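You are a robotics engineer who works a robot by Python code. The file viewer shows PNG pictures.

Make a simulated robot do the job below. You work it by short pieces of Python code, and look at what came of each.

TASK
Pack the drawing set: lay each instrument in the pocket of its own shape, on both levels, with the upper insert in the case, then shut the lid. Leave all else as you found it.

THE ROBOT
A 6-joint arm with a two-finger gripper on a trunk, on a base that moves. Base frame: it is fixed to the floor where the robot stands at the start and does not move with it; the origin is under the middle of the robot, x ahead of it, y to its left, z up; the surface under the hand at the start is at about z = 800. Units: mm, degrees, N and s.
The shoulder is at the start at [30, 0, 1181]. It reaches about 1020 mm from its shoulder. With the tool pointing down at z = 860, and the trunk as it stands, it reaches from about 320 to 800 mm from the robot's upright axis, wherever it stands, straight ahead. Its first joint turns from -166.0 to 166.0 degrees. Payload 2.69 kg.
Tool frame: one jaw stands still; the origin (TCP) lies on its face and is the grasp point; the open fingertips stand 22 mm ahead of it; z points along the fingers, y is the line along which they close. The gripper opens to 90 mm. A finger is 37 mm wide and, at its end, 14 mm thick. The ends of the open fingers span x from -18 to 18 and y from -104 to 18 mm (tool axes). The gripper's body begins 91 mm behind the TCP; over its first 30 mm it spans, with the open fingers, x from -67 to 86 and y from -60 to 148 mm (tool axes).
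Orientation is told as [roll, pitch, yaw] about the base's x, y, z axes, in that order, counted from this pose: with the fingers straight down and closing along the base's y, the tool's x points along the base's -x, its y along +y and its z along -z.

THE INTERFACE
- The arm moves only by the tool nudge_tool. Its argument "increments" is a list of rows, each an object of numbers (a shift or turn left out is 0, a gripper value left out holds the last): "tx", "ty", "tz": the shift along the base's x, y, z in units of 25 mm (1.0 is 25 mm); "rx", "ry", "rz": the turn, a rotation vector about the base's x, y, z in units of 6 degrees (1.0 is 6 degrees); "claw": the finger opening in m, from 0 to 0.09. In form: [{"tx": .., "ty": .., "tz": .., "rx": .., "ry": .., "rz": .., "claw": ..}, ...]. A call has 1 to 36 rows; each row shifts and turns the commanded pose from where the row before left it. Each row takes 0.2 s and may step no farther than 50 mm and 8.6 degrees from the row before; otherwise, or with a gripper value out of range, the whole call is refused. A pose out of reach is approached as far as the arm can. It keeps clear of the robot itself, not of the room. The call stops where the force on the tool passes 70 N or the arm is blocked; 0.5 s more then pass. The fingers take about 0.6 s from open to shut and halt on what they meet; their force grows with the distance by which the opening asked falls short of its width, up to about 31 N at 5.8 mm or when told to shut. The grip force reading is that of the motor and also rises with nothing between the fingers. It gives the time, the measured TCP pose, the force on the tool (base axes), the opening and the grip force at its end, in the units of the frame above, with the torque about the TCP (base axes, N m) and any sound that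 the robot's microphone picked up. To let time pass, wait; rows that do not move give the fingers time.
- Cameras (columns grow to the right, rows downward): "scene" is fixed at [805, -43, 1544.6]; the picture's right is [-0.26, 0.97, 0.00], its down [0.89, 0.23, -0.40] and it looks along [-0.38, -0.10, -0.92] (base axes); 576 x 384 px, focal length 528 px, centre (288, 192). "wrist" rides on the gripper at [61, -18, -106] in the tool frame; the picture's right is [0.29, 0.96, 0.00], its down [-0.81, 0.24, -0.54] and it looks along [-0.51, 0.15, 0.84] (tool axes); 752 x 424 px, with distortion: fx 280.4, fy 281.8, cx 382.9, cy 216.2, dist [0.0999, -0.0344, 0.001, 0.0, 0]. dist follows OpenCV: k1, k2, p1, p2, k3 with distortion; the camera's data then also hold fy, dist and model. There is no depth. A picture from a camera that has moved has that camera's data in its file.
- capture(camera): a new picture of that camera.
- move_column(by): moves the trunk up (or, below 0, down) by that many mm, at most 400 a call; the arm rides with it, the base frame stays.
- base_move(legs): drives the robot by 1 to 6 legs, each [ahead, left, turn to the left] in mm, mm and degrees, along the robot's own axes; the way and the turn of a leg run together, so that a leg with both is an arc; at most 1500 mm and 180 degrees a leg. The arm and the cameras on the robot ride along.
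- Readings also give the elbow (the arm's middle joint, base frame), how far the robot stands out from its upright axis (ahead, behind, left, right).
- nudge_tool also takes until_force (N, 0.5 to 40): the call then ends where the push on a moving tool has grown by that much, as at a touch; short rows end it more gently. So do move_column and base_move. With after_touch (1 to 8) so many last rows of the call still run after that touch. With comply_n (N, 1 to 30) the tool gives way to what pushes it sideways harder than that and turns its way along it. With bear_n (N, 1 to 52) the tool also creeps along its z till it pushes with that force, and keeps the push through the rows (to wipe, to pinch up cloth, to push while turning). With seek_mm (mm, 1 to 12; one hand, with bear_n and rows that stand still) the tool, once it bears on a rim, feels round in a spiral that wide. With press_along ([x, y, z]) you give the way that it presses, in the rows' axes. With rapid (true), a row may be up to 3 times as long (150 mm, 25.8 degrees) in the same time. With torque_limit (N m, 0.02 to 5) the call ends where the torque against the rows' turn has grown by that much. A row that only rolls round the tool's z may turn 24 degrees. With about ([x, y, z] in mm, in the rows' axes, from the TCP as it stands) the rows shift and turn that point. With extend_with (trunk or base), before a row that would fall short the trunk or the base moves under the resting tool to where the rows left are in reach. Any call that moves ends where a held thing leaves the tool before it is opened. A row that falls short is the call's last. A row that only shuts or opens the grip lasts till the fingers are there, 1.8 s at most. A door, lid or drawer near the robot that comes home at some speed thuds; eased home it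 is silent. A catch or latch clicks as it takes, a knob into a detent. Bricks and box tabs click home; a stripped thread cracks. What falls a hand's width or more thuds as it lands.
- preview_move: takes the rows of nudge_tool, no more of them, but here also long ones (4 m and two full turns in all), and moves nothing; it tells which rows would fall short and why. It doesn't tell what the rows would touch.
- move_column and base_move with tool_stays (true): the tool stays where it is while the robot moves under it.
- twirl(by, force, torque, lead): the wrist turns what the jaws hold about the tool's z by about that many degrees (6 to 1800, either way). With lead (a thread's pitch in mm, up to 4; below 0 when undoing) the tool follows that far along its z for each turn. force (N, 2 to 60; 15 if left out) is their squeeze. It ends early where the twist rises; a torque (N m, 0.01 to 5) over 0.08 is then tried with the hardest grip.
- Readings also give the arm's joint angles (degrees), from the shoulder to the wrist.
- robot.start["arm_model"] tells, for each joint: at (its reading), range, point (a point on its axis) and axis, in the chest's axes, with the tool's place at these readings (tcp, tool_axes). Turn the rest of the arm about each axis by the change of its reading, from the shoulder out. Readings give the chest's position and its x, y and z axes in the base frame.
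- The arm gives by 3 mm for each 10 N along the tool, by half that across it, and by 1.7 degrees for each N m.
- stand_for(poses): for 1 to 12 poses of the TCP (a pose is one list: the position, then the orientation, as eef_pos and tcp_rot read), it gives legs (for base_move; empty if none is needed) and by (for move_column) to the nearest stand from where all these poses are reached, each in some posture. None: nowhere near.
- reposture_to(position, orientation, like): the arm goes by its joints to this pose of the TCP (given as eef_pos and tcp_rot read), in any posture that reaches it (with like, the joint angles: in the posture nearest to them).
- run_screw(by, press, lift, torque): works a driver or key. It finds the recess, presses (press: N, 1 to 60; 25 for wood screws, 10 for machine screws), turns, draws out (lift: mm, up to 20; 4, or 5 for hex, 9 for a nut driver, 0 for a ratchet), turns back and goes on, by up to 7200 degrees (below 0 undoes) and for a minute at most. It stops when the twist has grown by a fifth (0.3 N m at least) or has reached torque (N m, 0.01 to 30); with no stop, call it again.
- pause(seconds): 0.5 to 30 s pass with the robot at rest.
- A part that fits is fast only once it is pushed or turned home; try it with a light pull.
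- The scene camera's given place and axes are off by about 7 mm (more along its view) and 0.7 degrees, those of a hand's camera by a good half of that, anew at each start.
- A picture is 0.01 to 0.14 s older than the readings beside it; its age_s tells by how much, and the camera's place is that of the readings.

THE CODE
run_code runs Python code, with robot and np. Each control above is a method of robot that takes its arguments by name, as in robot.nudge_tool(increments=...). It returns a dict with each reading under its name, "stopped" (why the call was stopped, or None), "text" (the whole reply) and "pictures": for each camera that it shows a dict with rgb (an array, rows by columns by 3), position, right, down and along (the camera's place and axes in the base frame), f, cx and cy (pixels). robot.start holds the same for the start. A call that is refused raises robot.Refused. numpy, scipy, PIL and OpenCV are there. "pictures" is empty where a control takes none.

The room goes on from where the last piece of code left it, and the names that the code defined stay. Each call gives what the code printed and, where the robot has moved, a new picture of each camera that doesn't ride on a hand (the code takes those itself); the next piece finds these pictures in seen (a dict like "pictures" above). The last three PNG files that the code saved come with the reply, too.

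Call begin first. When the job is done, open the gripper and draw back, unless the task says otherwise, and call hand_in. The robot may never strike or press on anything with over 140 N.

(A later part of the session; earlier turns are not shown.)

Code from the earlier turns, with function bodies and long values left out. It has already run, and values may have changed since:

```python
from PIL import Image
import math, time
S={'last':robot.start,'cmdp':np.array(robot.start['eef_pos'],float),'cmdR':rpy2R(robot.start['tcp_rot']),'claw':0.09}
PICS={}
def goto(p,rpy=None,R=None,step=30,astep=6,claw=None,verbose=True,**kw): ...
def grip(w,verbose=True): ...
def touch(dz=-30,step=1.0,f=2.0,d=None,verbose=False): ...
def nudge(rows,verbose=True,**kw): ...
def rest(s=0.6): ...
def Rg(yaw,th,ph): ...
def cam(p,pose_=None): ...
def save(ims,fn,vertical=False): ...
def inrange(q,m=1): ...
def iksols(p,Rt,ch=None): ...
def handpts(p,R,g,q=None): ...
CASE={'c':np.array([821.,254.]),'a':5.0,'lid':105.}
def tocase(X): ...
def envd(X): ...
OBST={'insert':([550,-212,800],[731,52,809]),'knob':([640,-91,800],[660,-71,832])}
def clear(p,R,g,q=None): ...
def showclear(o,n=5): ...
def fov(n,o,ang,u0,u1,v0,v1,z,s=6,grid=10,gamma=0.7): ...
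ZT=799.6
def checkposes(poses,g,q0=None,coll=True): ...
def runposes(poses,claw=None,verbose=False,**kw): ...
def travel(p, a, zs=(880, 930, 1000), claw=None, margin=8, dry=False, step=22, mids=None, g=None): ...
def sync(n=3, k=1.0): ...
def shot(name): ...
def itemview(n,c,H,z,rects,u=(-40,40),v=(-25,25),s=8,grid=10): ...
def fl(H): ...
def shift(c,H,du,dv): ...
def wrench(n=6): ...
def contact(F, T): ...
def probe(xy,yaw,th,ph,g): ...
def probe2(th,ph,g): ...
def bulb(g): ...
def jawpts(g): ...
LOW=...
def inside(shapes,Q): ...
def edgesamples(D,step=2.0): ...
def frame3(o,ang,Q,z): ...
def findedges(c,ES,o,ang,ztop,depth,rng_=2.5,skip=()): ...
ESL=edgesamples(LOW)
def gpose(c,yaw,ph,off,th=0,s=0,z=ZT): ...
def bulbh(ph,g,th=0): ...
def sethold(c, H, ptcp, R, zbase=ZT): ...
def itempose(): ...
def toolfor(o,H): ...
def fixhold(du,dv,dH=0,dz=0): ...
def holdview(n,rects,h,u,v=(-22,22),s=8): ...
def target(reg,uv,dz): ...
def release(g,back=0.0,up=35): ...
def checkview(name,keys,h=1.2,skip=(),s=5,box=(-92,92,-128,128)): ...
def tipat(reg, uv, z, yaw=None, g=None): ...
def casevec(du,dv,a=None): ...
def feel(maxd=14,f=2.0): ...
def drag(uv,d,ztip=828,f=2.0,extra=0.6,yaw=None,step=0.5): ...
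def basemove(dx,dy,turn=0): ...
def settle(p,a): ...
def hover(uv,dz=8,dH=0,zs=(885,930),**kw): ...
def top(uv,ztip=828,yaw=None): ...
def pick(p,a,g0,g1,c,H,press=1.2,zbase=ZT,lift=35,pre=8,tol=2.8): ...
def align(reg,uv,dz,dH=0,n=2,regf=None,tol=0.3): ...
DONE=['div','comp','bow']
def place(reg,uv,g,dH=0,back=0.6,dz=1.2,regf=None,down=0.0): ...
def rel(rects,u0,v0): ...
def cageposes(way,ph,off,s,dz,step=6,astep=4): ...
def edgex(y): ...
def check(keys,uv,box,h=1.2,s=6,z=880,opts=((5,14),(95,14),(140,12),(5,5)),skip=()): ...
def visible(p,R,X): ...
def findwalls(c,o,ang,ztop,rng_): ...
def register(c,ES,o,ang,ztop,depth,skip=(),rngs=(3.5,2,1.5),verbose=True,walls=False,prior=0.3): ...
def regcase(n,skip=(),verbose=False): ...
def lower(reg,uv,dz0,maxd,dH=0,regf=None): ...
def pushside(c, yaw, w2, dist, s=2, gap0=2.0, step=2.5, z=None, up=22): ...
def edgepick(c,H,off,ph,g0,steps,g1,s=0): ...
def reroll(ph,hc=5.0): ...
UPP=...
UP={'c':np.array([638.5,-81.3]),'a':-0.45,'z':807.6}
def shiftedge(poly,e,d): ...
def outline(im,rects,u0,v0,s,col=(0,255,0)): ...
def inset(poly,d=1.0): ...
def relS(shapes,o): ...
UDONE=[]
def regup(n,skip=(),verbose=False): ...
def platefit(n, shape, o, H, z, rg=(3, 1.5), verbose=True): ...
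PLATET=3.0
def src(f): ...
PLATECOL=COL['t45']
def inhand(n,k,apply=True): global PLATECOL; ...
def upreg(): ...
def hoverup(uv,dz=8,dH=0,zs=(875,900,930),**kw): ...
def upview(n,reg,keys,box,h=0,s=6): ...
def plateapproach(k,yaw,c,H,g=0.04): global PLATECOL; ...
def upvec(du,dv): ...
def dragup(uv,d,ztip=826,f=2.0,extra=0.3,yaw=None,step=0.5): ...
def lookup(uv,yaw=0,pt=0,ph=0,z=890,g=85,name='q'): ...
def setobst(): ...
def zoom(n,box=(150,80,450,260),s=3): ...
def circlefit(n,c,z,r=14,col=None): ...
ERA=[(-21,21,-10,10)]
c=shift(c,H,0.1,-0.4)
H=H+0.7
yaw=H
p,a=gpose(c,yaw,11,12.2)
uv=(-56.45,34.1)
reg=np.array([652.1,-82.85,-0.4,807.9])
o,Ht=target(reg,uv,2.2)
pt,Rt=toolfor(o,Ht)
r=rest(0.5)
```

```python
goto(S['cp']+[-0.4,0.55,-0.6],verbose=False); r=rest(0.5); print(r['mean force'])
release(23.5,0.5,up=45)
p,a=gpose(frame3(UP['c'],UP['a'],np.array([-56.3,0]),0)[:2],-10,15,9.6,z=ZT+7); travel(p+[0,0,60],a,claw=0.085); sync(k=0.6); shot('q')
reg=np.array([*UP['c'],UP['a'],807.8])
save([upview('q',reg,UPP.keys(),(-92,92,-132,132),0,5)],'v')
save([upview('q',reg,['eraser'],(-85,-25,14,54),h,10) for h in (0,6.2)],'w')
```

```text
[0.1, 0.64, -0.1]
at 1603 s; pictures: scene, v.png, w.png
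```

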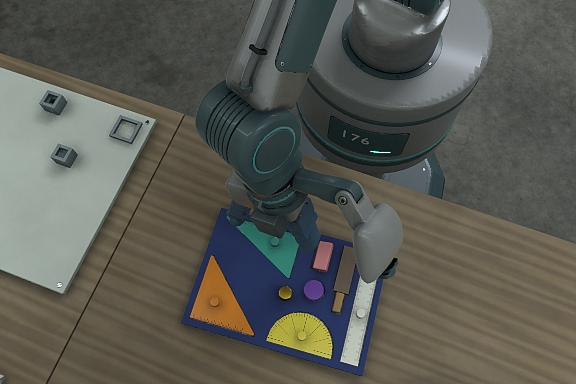

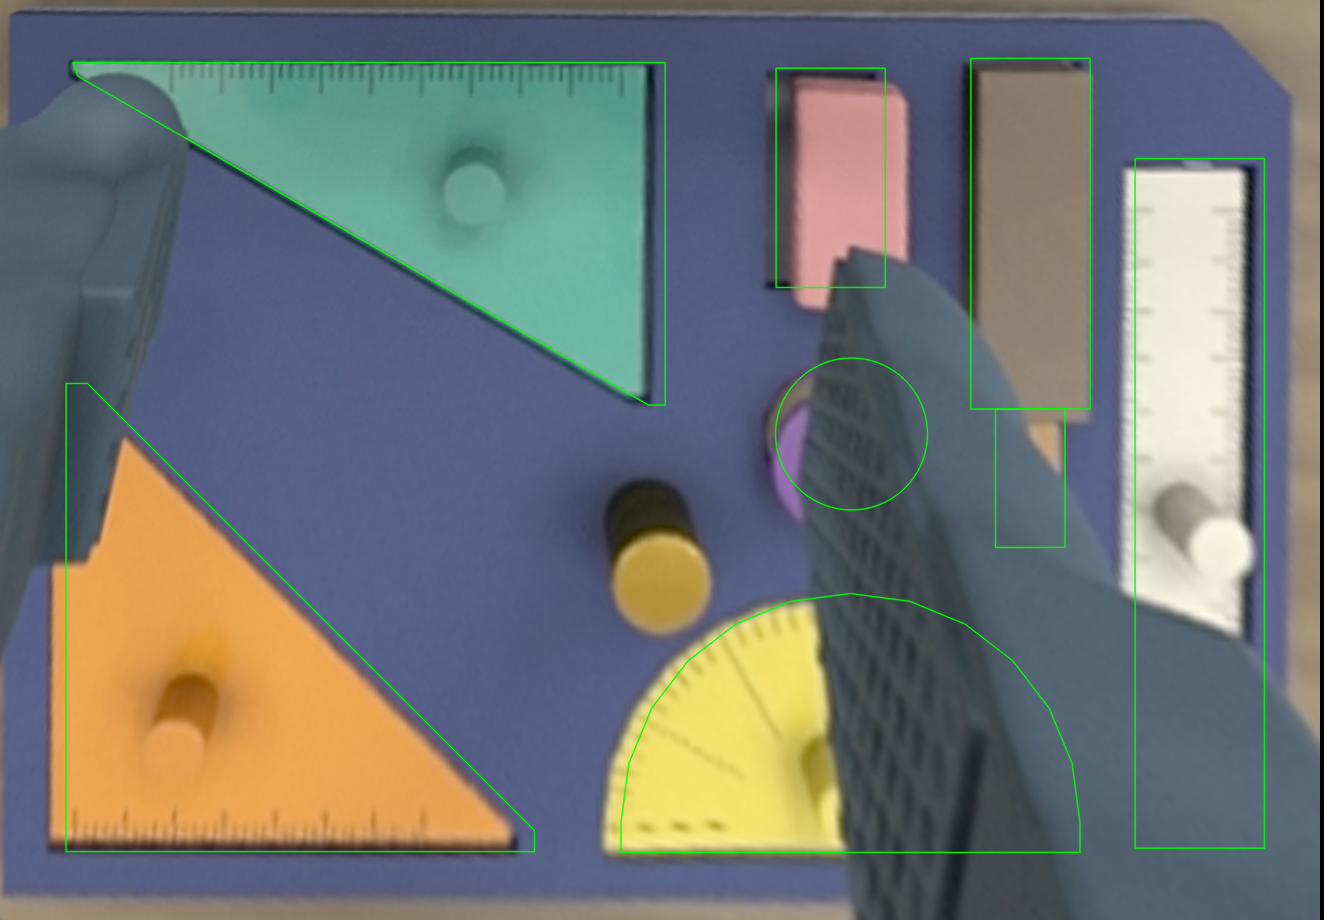

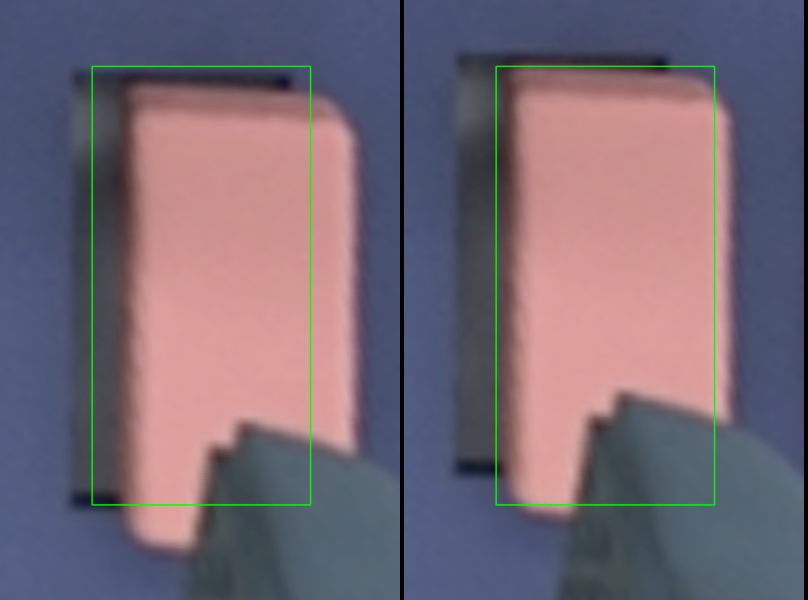

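```python
print(PLATET); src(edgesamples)
OUT=[np.array([(-88.5,-128),(87,-128),(87,128),(-73.5,128),(-88.5,113)],float)]
def regout(n,verbose=True,rg=(5,2.5,1.5)):
    global PLATECOL,PLATET
    old=PLATET; PLATET=7.5
    PLATECOL=lambda p_:(p_[:,2]>p_[:,1]*1.3)&(p_[:,1]>p_[:,0]*0.98)&(p_[:,1]<p_[:,0]*1.35)
    try: w=platefit(n,OUT,UP['c'],UP['a'],UP['z'],rg=rg,verbose=verbose)
    finally: PLATET=old
    return np.array([*shift(UP['c'],UP['a'],w[0],w[1]),UP['a']+w[2],UP['z']])
reg=regout('q'); print(reg)
save([outline(upview('q',reg,UPP.keys(),(-96,96,-136,136),0,5),OUT,-96,-136,5,(255,0,0))],'v')
```

```text
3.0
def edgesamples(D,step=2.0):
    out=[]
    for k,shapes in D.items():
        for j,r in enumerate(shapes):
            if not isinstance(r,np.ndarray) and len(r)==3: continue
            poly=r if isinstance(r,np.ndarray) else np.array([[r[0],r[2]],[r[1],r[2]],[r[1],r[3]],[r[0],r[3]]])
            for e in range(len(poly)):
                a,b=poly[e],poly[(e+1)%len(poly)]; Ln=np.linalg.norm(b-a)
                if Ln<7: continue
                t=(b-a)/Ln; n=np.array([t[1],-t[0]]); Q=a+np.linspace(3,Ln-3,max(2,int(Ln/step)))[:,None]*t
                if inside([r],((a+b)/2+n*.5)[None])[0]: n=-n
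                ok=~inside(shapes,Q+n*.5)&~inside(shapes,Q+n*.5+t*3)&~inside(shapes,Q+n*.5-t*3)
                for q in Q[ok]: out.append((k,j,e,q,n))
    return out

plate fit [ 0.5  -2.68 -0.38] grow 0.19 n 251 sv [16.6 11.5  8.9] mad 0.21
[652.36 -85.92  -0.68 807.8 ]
at 1603 s; pictures: v.png
```

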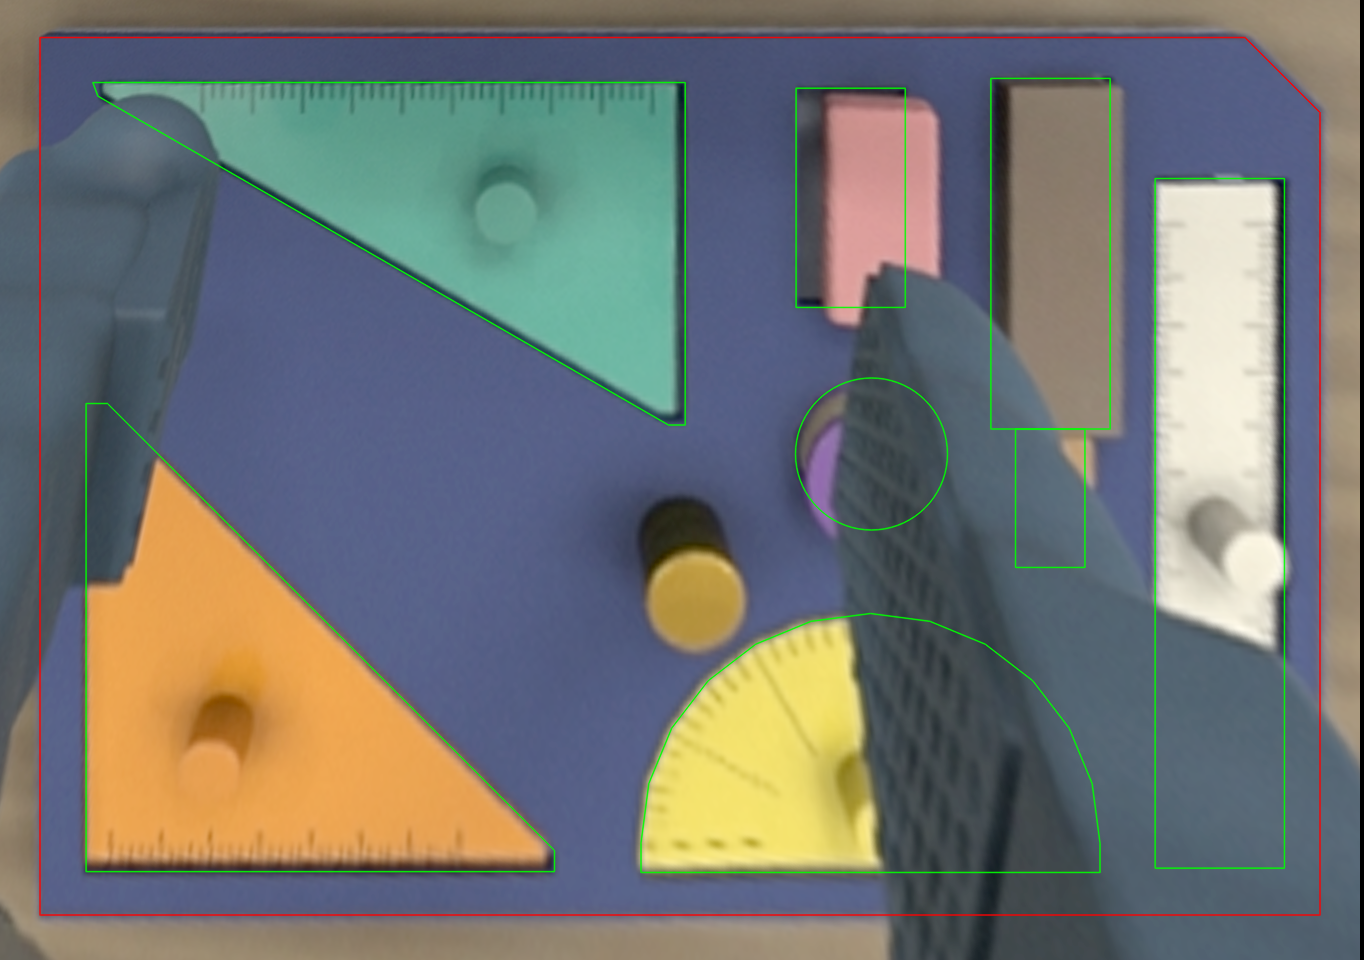

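```python
UP['c']=np.array(reg[:2]); UP['a']=float(reg[2]); setobst()
X=frame3(UP['c'],UP['a'],np.array([-56.4,50.0]),807.8+5.2+22); a=[UP['a'],0,0]
grip(0,False); travel(X+[0,0,14],a,claw=0.0,zs=(870,)); settle(X+[0,0,14],a)
r=touch(-14,step=1.0,f=2.0); r=rest(0.5); print(r['eef_pos'],X,r['mean force']); shot('a')
r=goto(S['cp']+upvec(0,-5.7),step=0.8,verbose=False); r=rest(0.5); print(r['eef_pos'],r['mean force']); shot('b')
goto(S['cp']+upvec(0,1.5),verbose=False); goto(S['cp']+[0,0,15],step=4,verbose=False)
p,a=gpose(frame3(UP['c'],UP['a'],np.array([-50,45]),0)[:2],0,10,12,z=ZT+7); travel(p+[0,0,50],a,claw=0.07); sync(k=0.6); shot('q')
reg=regout('q'); print(reg)
save([upview('q',reg,['eraser','sand','spool'],(-92,25,5,95),h,6) for h in (0,6.2)],'v')
```

```text
[595.9, -35.1, 835.3] [596.56 -35.26 835.  ] [0.2, -0.14, -0.06]
[596.3, -40.6, 836.0] [-0.2, -0.03, 0.29]
plate fit [ 0.73 -0.33 -0.22] grow -0.35 n 319 sv [18.5 11.9  9.1] mad 0.06
[653.09 -86.27  -0.9  807.8 ]
at 1615 s; pictures: scene, v.png
```

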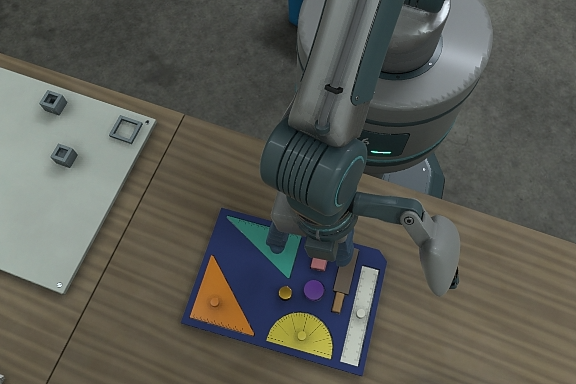

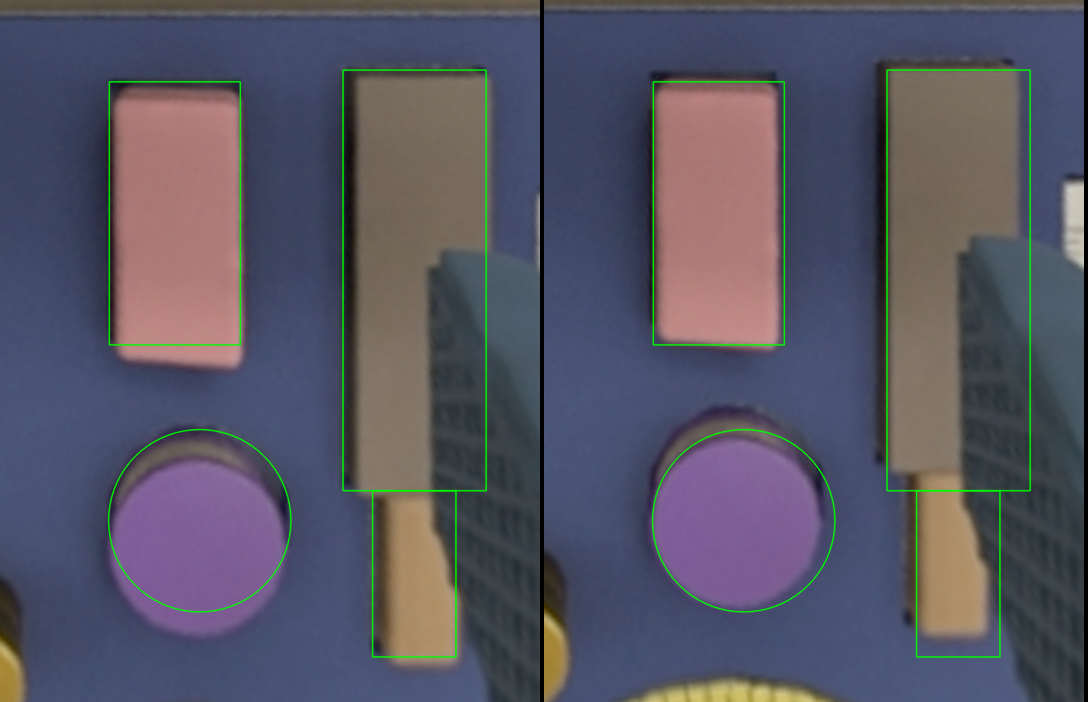

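```python
UP['c']=np.array([652.8,-86.2]); UP['a']=-0.8
X=frame3(UP['c'],UP['a'],np.array([-56.4,48.0]),807.8+5.0+22); a=[UP['a'],0,0]
grip(0,False); travel(X+[0,0,14],a,claw=0.0,zs=(870,)); settle(X+[0,0,14],a)
r=touch(-14,step=1.0,f=2.0); r=rest(0.5); print(r['eef_pos'],X,r['mean force']); shot('a')
r=goto(S['cp']+upvec(0,-5.3),step=0.8,verbose=False); r=rest(0.5); print(r['eef_pos'],r['mean force']); shot('b')
goto(S['cp']+upvec(0,2.5),verbose=False); goto(S['cp']+[0,0,15],step=4,verbose=False)
p,a=gpose(frame3(UP['c'],UP['a'],np.array([-50,45]),0)[:2],0,10,12,z=ZT+7); travel(p+[0,0,50],a,claw=0.07); sync(k=0.6); shot('q')
reg=regout('q'); print(reg)
save([upview('q',reg,['eraser','sand','spool'],(-92,25,5,95),h,6) for h in (0,6.2)],'v')
```

```text
[596.8, -37.4, 834.5] [597.08 -37.42 834.8 ] [0.24, -0.04, 0.22]
[596.2, -44.3, 833.4] [0.19, 0.67, -0.13]
plate fit [ 0.11 -0.71  0.05] grow -0.1 n 317 sv [18.5 11.5  9.2] mad 0.09
[652.9  -86.91  -0.75 807.8 ]
at 1627 s; pictures: scene, v.png
```

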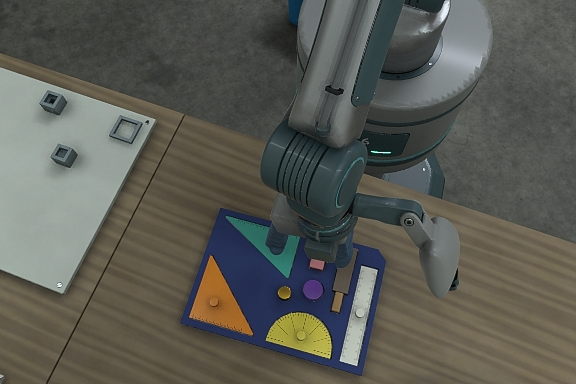

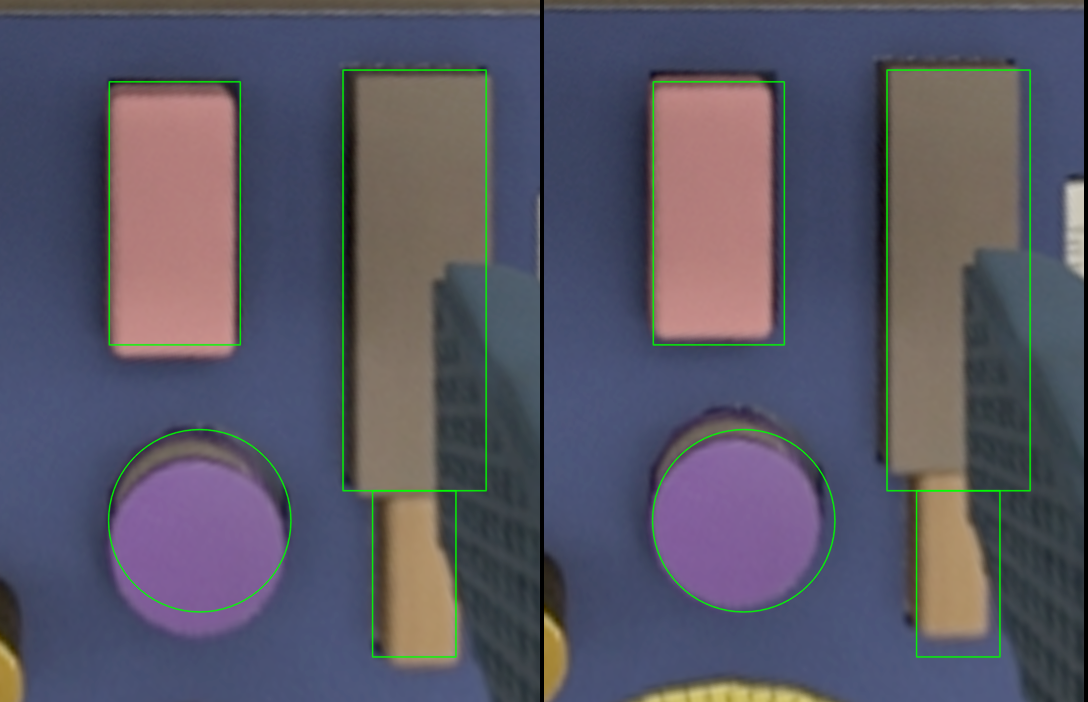

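```python
UDONE.append('eraser'); UP['c']=np.array(reg[:2]); UP['a']=float(reg[2]); setobst()
for kk,vv in LOW.items(): print(kk,[tuple(np.round(x,1)) if not isinstance(x,np.ndarray) else x.round(1).tolist() for x in vv])
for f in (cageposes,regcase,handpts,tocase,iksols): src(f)
print(CASE)
```

```text
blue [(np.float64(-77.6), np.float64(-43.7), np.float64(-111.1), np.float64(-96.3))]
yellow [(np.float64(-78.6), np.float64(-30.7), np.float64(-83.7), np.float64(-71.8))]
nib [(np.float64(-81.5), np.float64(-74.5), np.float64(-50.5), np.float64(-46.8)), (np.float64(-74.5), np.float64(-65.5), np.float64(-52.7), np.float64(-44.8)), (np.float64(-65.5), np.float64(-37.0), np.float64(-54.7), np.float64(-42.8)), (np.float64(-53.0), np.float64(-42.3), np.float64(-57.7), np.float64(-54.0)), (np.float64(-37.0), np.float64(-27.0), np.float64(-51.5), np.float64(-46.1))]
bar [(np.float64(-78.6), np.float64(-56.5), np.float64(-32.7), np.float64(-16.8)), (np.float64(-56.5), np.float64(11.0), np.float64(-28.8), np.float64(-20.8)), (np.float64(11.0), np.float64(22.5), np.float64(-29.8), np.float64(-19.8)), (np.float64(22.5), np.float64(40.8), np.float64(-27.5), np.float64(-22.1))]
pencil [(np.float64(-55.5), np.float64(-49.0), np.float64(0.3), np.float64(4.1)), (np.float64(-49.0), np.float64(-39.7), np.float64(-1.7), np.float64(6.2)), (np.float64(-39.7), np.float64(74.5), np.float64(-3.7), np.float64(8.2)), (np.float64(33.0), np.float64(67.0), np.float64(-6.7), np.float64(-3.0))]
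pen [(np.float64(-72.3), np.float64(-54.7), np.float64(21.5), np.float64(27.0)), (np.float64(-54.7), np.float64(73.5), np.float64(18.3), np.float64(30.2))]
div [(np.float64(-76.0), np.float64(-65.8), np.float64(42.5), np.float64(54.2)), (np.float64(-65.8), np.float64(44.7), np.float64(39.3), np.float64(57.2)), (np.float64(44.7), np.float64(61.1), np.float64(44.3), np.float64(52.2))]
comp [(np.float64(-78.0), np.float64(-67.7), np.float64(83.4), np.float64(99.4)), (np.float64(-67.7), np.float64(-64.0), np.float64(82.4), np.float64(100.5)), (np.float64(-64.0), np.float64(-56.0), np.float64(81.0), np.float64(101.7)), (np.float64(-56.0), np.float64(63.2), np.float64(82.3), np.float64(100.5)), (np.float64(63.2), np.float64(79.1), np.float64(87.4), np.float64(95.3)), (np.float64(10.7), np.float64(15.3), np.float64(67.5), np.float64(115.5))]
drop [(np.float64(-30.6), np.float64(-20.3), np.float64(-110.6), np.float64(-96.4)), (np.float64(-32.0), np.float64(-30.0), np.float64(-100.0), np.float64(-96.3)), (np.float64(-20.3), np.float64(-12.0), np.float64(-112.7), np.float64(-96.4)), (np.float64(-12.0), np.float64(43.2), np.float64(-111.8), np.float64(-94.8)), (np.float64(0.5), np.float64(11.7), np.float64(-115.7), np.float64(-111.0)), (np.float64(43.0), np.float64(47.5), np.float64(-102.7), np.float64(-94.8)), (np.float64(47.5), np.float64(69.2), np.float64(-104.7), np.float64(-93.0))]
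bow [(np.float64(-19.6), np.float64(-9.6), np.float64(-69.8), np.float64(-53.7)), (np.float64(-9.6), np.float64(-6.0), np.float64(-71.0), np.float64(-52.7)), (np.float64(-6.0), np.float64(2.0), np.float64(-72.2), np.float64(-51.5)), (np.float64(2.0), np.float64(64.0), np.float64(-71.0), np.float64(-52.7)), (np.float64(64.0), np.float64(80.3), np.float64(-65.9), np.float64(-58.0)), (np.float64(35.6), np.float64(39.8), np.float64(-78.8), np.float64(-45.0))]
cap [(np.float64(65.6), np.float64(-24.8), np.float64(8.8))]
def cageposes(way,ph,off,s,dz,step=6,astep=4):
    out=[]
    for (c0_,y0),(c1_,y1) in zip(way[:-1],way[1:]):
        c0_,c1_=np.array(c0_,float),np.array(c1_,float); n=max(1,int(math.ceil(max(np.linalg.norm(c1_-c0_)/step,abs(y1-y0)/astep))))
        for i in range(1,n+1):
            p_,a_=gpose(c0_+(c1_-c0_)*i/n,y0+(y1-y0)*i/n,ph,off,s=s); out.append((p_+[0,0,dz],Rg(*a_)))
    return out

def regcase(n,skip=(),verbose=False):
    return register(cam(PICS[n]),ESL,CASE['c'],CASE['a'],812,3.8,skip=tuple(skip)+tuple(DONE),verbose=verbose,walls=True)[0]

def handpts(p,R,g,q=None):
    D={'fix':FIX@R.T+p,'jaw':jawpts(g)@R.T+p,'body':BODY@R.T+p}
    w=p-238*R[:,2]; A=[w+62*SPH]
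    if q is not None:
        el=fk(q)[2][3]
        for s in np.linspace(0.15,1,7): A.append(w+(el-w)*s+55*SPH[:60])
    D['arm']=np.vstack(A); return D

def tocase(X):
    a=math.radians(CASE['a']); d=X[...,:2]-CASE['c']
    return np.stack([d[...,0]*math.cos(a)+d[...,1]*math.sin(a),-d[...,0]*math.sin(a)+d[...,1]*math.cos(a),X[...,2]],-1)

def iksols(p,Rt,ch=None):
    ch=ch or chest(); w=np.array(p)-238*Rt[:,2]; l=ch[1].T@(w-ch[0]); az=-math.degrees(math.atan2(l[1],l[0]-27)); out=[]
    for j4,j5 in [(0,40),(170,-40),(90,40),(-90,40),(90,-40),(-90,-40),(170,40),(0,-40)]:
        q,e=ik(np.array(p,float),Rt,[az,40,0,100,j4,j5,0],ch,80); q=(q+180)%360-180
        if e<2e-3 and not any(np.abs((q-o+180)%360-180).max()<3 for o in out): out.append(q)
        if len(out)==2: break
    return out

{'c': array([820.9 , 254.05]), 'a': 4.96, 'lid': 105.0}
at 1627 s; pictures: none, as the robot has not moved
```

```python
c=frame3(UP['c'],UP['a'],np.array([11.,0]),0)[:2]; yaw=UP['a']-90
print(bulbh(0,17.5))
p,a=gpose(c,yaw,0,9.3,z=809.3); print(p,[q.round(0) for q in iksols(p,Rg(*a)) if inrange(q,3)][:1])
travel(p+[0,0,32],a,claw=0.04); settle(p+[0,0,32],a); shot('a'); reg=regout('a'); print(reg)
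save([itemview('a',c,UP['a'],z_,[(0,0,9)],(-25,25),(-25,25),9) for z_ in (807.8,826,830)],'v')
Image.fromarray(PICS['a']['rgb']).resize((1128,636),Image.LANCZOS).save('a.png')
```

```text
6.185266614694697
[673.2  -87.18 831.3 ] [array([  8.,  27.,   0., 113.,   0.,  41.,  83.])]
plate fit [-1.06  0.22  0.08] grow 0.53 n 231 sv [13.7  9.2  8.3] mad 0.08
[651.85 -86.68  -0.67 807.8 ]
at 1632 s; pictures: scene, v.png, a.png
```

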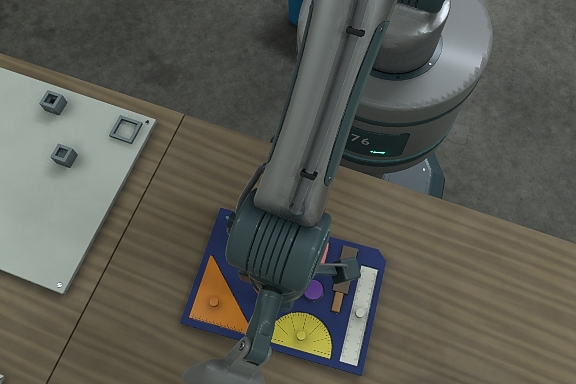

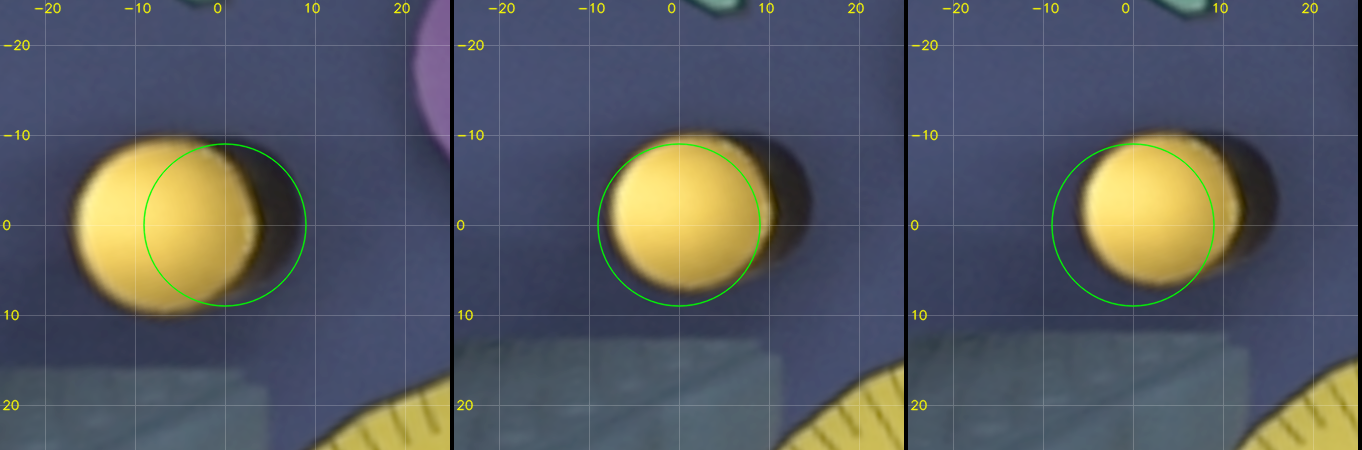

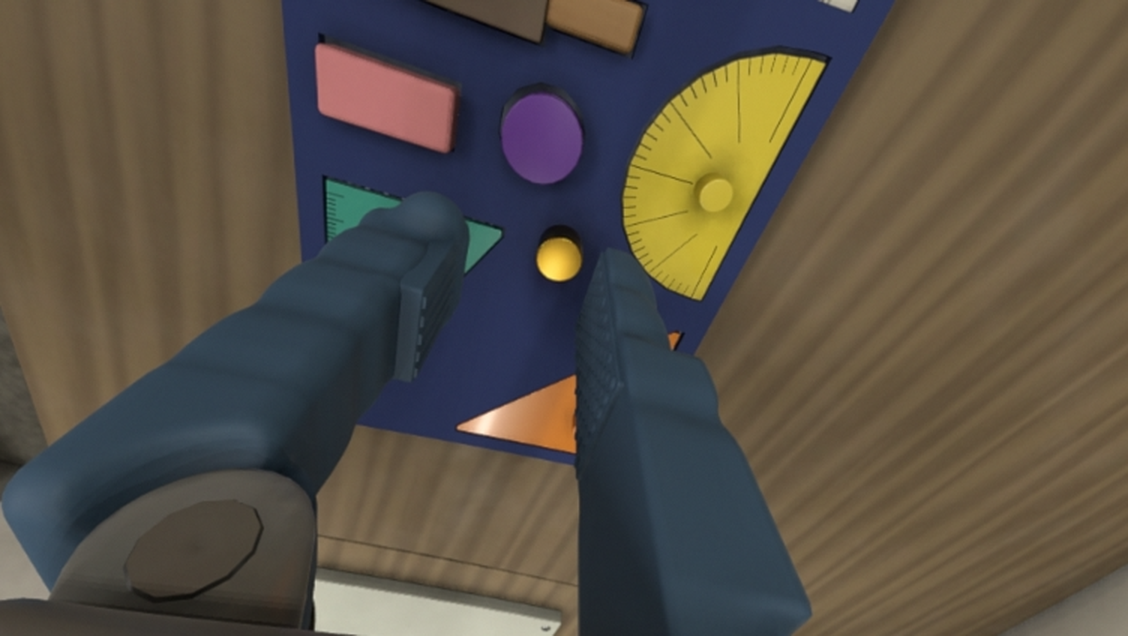

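```python
c=shift(c,UP['a'],-1.0,-0.2); UP['c']=shift(c,reg[2],-11,0); UP['a']=float(reg[2]); print(UP)
p,a=gpose(c,yaw,2,9.0+0.5+0.3,z=807.8); R=Rg(*a)
goto(p+[0,0,22],R=R,verbose=False); grip(26,False); goto(p+[0,0,16],step=5,verbose=False)
r=touch(-20,step=0.7,f=2.0); r=rest(0.5); print(r['eef_pos'],p,r['mean force']); shot('h1'); z0=r['eef_pos'][2]
assert abs(z0-p[2])<2.5
goto(S['cp']-[0,0,0.3],verbose=False)
for g in (22,18,14,8): nudge([{'claw':g/1000},{}],verbose=False)
r=rest(0.6); print(r['eef_pos'],r['finger_gap'],r['grasp_force'],r['mean force']); shot('h2')
sethold(UP['c'],UP['a'],p,R,ZT)
for dz in (2,3,5):
    goto(S['cp']+[0,0,dz],step=1,verbose=False); r=rest(0.8); print(r['eef_pos'],r['finger_gap'],r['grasp_force'],r['mean force'],r['torque'])
shot('h3')
save([np.array(Image.fromarray(PICS[n]['rgb'])) for n in ('h2','h3')],'v',True)
```

```text
{'c': array([651.9 , -87.12]), 'a': -0.6718374207378297, 'z': 807.8}
[672.4, -88.2, 829.4] [671.93 -87.36 829.79] [0.03, 0.44, 0.61]
[672.6, -87.9, 829.4] 16.8 31.1 [0.51, -1.14, 0.1]
[673.8, -88.5, 831.2] 16.8 30.9 [-0.06, 0.24, -2.32] [0.01, -0.09, 0.0]
[673.6, -86.8, 833.6] 16.8 30.8 [-0.12, -0.1, -1.99] [0.0, -0.04, 0.0]
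[673.3, -86.6, 838.1] 16.8 31.3 [-0.01, -0.16, -2.5] [0.0, -0.08, -0.01]
at 1650 s; pictures: scene, v.png
```

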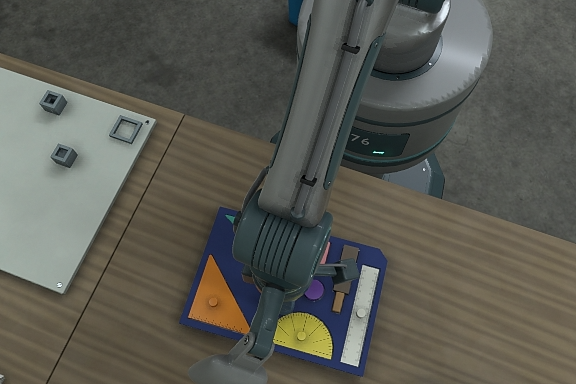

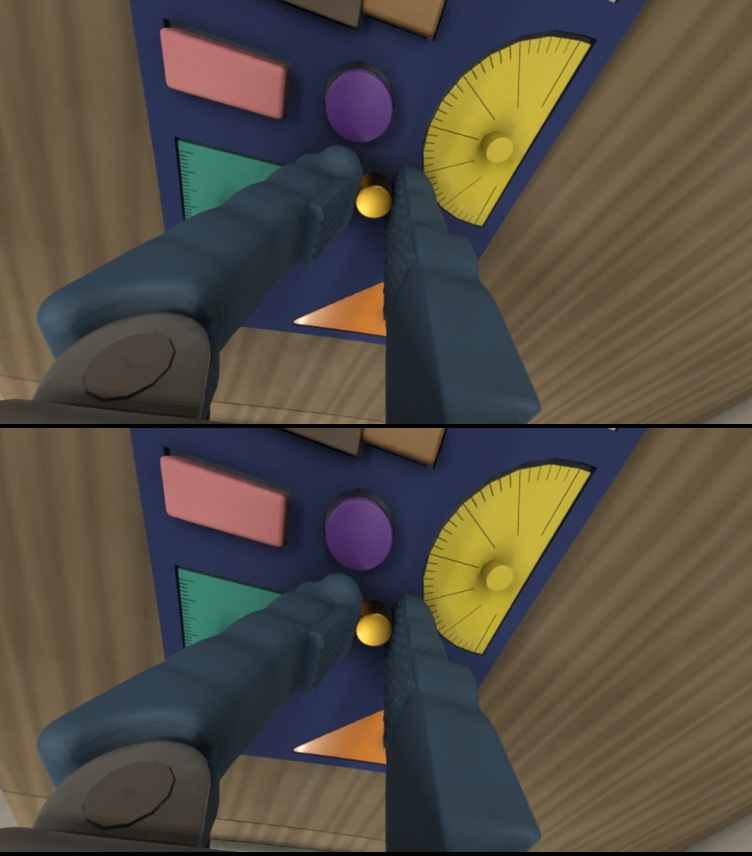

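```python
def carryposes(way,step=6,astep=2.5):
    out=[]
    for (o0,h0),(o1,h1) in zip(way[:-1],way[1:]):
        o0,o1=np.array(o0,float),np.array(o1,float); n=max(1,int(math.ceil(max(np.linalg.norm(o1-o0)/step,abs(h1-h0)/astep))))
        for i in range(1,n+1): out.append(toolfor(o0+(o1-o0)*i/n,h0+(h1-h0)*i/n))
    return out
o,Hh=itempose(); print(o,Hh)
o1=np.array([o[0],o[1],ZT+18]); 
way=[(o,Hh),(o1,Hh),(o1+[0,0,0],Hh+4),(o1,170),(o1,174.5),([590,-120,ZT+18],174.5),([590,-120,ZT+6],174.5)]
poses=carryposes(way[:2],2)+carryposes(way[1:3],astep=1)+carryposes(way[2:4],astep=3)+carryposes(way[3:5],astep=1)+carryposes(way[4:],4)
ob=dict(OBST); OBST.clear()
worst,prob,q=checkposes(poses,17); print(prob,q.round(0),showclear(worst,5),len(poses))
assert not prob
r=runposes(poses); r=rest(0.8); print(r['eef_pos'],r['finger_gap'],r['mean force'],r['torque']); shot('h4')
save([np.array(Image.fromarray(PICS[n]['rgb'])) for n in ('h3','h4')],'v',True)
```

```text
[651.9  -87.12 808.91] -0.6718374207378434
[] [ 14.  17.   0. 128.  -0.  37. -98.] [(('fix', 'table'), 14.2), (('jaw', 'table'), 19.5), (('body', 'cnear'), 107.5), (('body', 'cright'), 107.5), (('body', 'table'), 108.9)] 91
[571.9, -117.2, 837.0] 16.8 [0.15, -0.14, -2.46] [0.03, 0.04, -0.03]
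at 1670 s; pictures: scene, v.png
```

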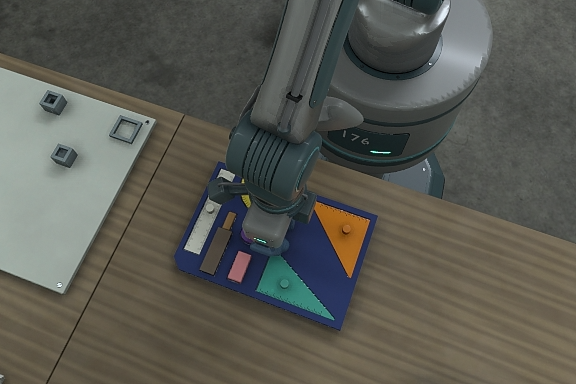

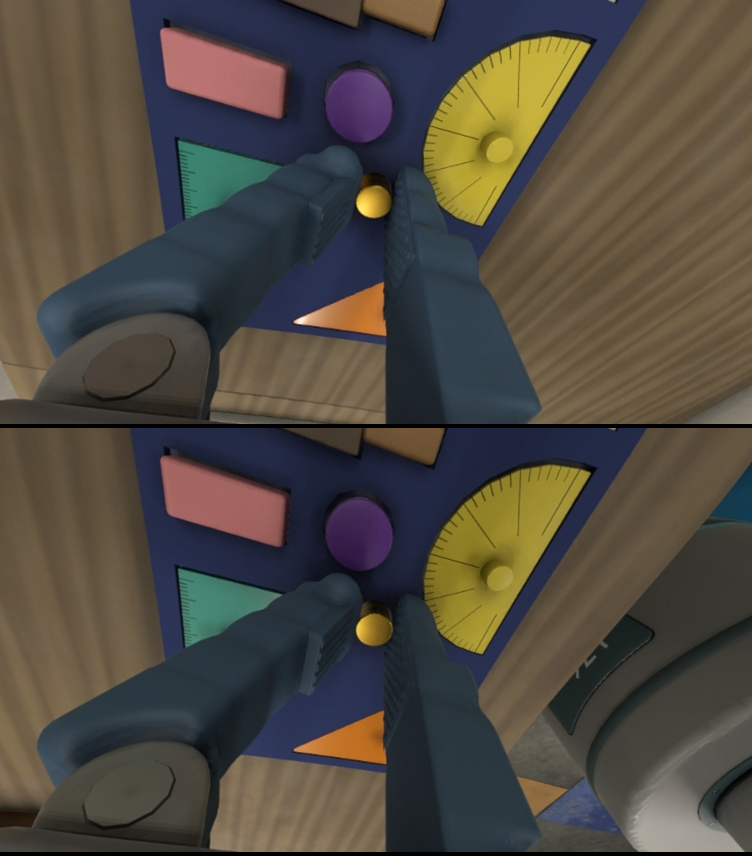

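```python
r=touch(-10,step=0.5,f=2.0); r=rest(0.5); print(r['eef_pos'],r['mean force'])
if r['mean force'][2]<-0.7: r=touch(-2,step=0.4,f=1.5); r=rest(0.5); print(r['eef_pos'],r['mean force'])
o,Hh=itempose(); UP['c']=o[:2].copy(); UP['a']=Hh
release(26,1.0,up=45); grip(50,False); sync(k=0.6); shot('q'); reg=regout('q'); print(reg); UP['c']=np.array(reg[:2]); UP['a']=float(reg[2]); setobst(); OBST['insert'][1][2]=817; OBST['knob'][1][2]=823
im1=upview('q',reg,[],(-96,96,-136,136),0,3)
c=frame3(CASE['c'],CASE['a'],np.array([22.,-135]),0)[:2]; yaw=CASE['a']
p,a=gpose(c,yaw,20,4+11.5*math.tan(math.radians(20))+0.5,z=824.5); print(showclear(clear(p,Rg(*a),10),8))
travel(p+[0,0,35],a,claw=0.03); settle(p+[0,0,35],a); shot('a'); reg=regcase('a',verbose=True); print(reg)
save([im1],'w'); Image.fromarray(PICS['a']['rgb']).resize((1128,636),Image.LANCZOS).save('a.png')
save([fov('a',CASE['c'],CASE['a'],-40,110,-160,-90,836,6)],'v')
```

```text
[572.7, -117.5, 831.5] [0.29, -0.12, -2.54]
[573.1, -117.6, 831.4] [0.39, 0.3, -2.28]
plate fit [-1.98  0.33  0.07] grow 0.68 n 232 sv [13.8  9.6  8.3] mad 0.1
[ 591.94 -120.51  174.57  807.8 ]
[(('fix', 'cright'), -0.2), (('jaw', 'cright'), 3.5), (('fix', 'cfloor'), 12.5), (('jaw', 'cfloor'), 16.7), (('fix', 'table'), 24.9), (('jaw', 'table'), 25.1), (('body', 'lid'), 42.5), (('fix', 'cfar'), 50.0)]
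reg [819.89 252.45   4.94 814.33] n 126 nu 3 wall u/v 13 3 mad 0.11
[819.89 252.45   4.94 814.33  -0.17   0.  ]
at 1687 s; pictures: scene, w.png, a.png, v.png
```

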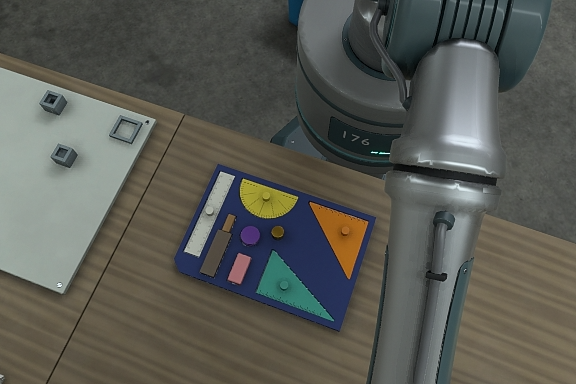

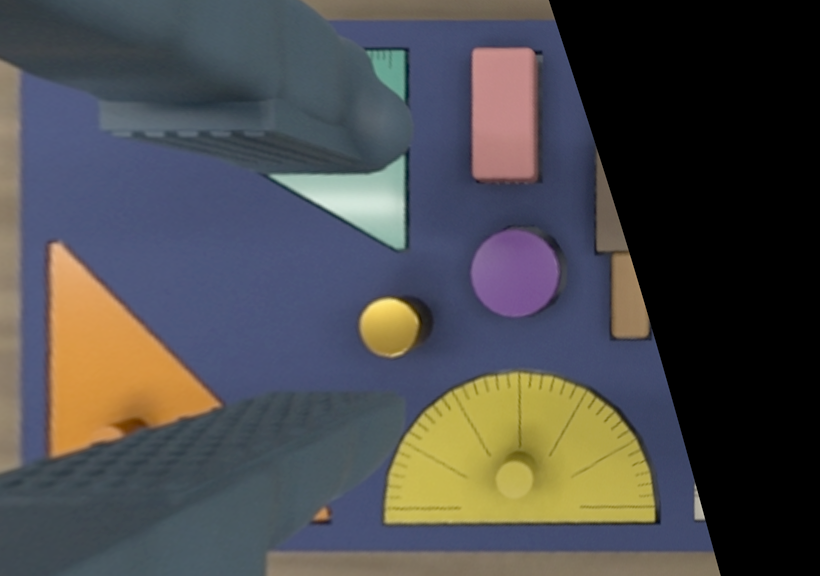

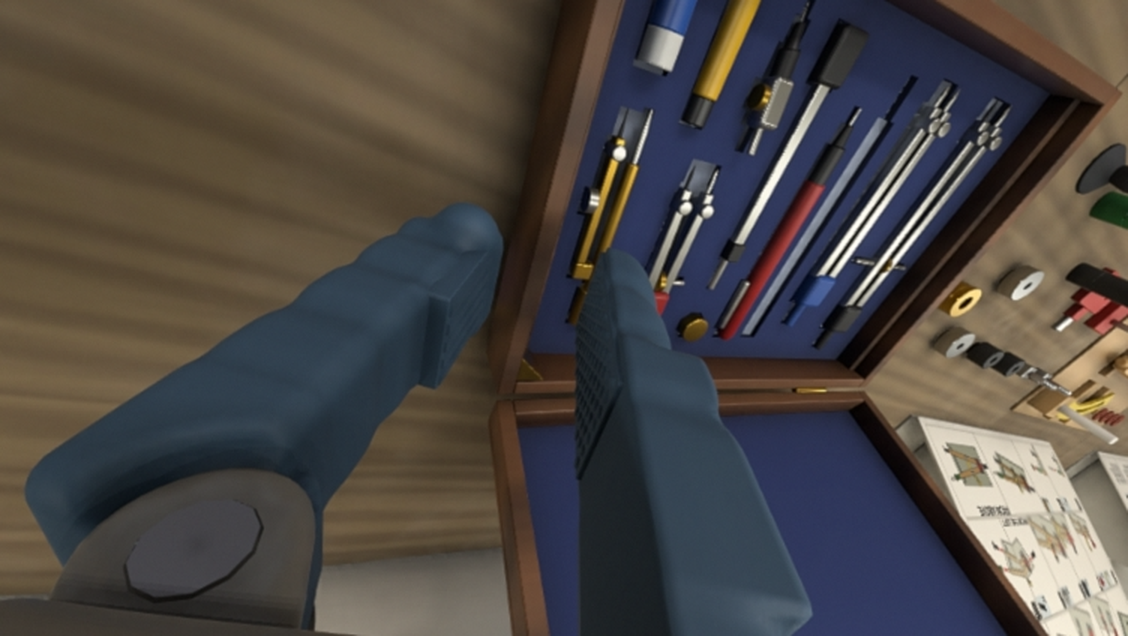

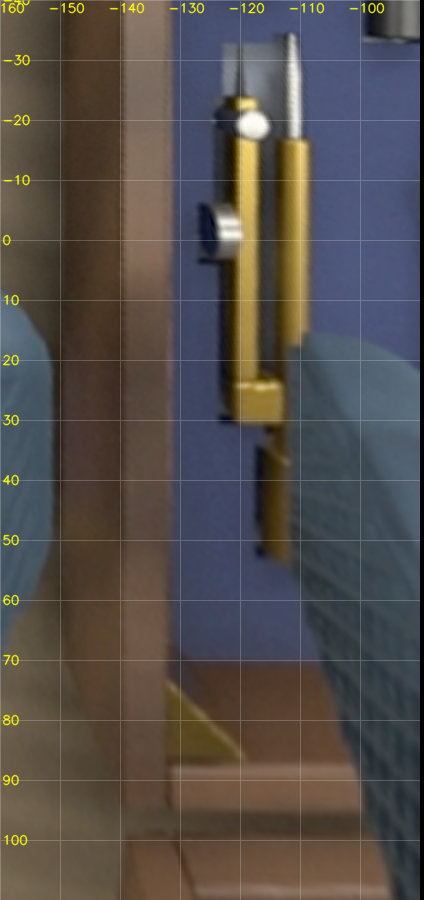

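```python
f_,l_=fl(yaw)
pp=p+l_*1.5+[0,0,1.0]
goto(pp+[0,0,16],step=6,claw=0.018,verbose=False); grip(18,False)
r=touch(-16,step=1.0,f=2.0); r=rest(0.5); print(r['eef_pos'],pp,r['mean force'])
assert r['eef_pos'][2]<pp[2]+2.5
goto(S['cp']-l_*1.5,step=0.7,verbose=False)
for g in (13,9,5,0): nudge([{'claw':g/1000},{}],verbose=False)
r=rest(0.6); print(r['eef_pos'],r['finger_gap'],r['grasp_force'],r['mean force'],r['torque']); shot('h2'); P0=S['cp'].copy(); C0=dict(CASE)
r=goto(S['cp']+[0,-25,0],step=2.5,verbose=False); print(r['eef_pos'],r['finger_gap'],r['ft_force'],r['torque']); r=rest(0.5); print(r['mean force'],r['torque']); shot('h3')
save([np.array(Image.fromarray(PICS[n]['rgb'])) for n in ('h2','h3')],'v',True)
```

```text
[854.8, 124.4, 846.5] [854.26 124.11 846.17] [0.08, 0.12, -0.1]
[854.0, 123.9, 845.4] 0.0 23.2 [-0.04, -0.09, -0.1] [0.02, 0.03, 0.02]
[854.6, 102.4, 849.0] 0.0 [-0.2, 11.2, 6.6] [0.2, 0.12, -0.16]
[-0.79, 9.99, 6.09] [0.21, -0.02, 0.02]
at 1700 s; pictures: scene, v.png
```

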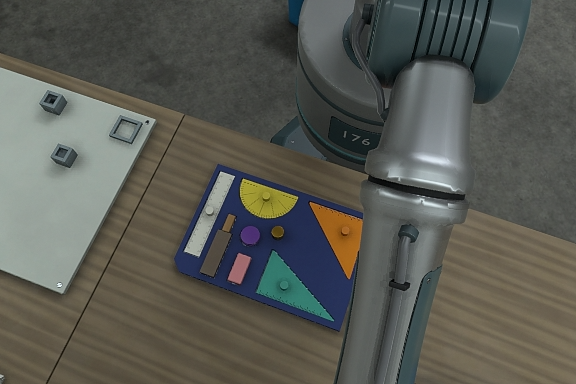

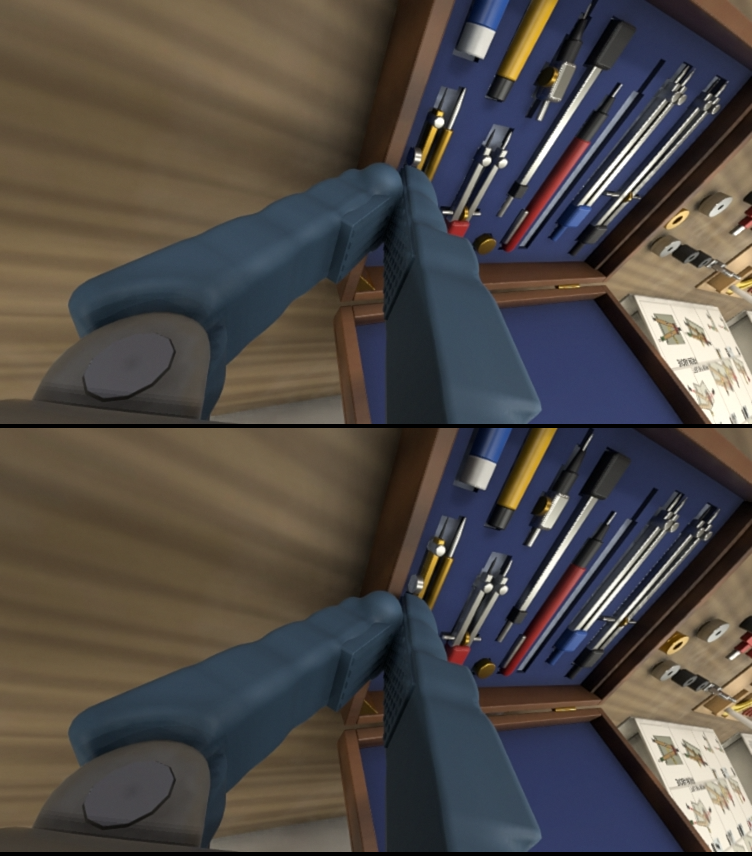

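```python
goto(S['cp']+[0,7,0],step=2,verbose=False); grip(22,False); r=rest(0.5); print(r['mean force']); sync(k=0.6); shot('a')
CASE['c']=C0['c']+[0,-20]
reg=register(cam(PICS['a']),ESL,CASE['c'],CASE['a'],812,3.8,skip=tuple(DONE),rngs=(6,3.5,2,1.5),walls=True)[0]
def caseview(n,reg,z=836,s=4,box=(-110,120,-150,150)):
    im=fov(n,reg[:2],reg[2],*box,z,s,grid=None)
    return outline(im,[(-89.5,89.5,-130.5,129.5),(-97.5,97.5,-138.5,137.5)],box[0],box[2],s)
save([caseview('a',reg)],'v')
```

```text
[-0.45, -0.35, -0.1]
reg [820.37 235.48   5.05 812.54] n 93 nu 2 wall u/v 6 1 mad 0.1
at 1703 s; pictures: scene, v.png
```

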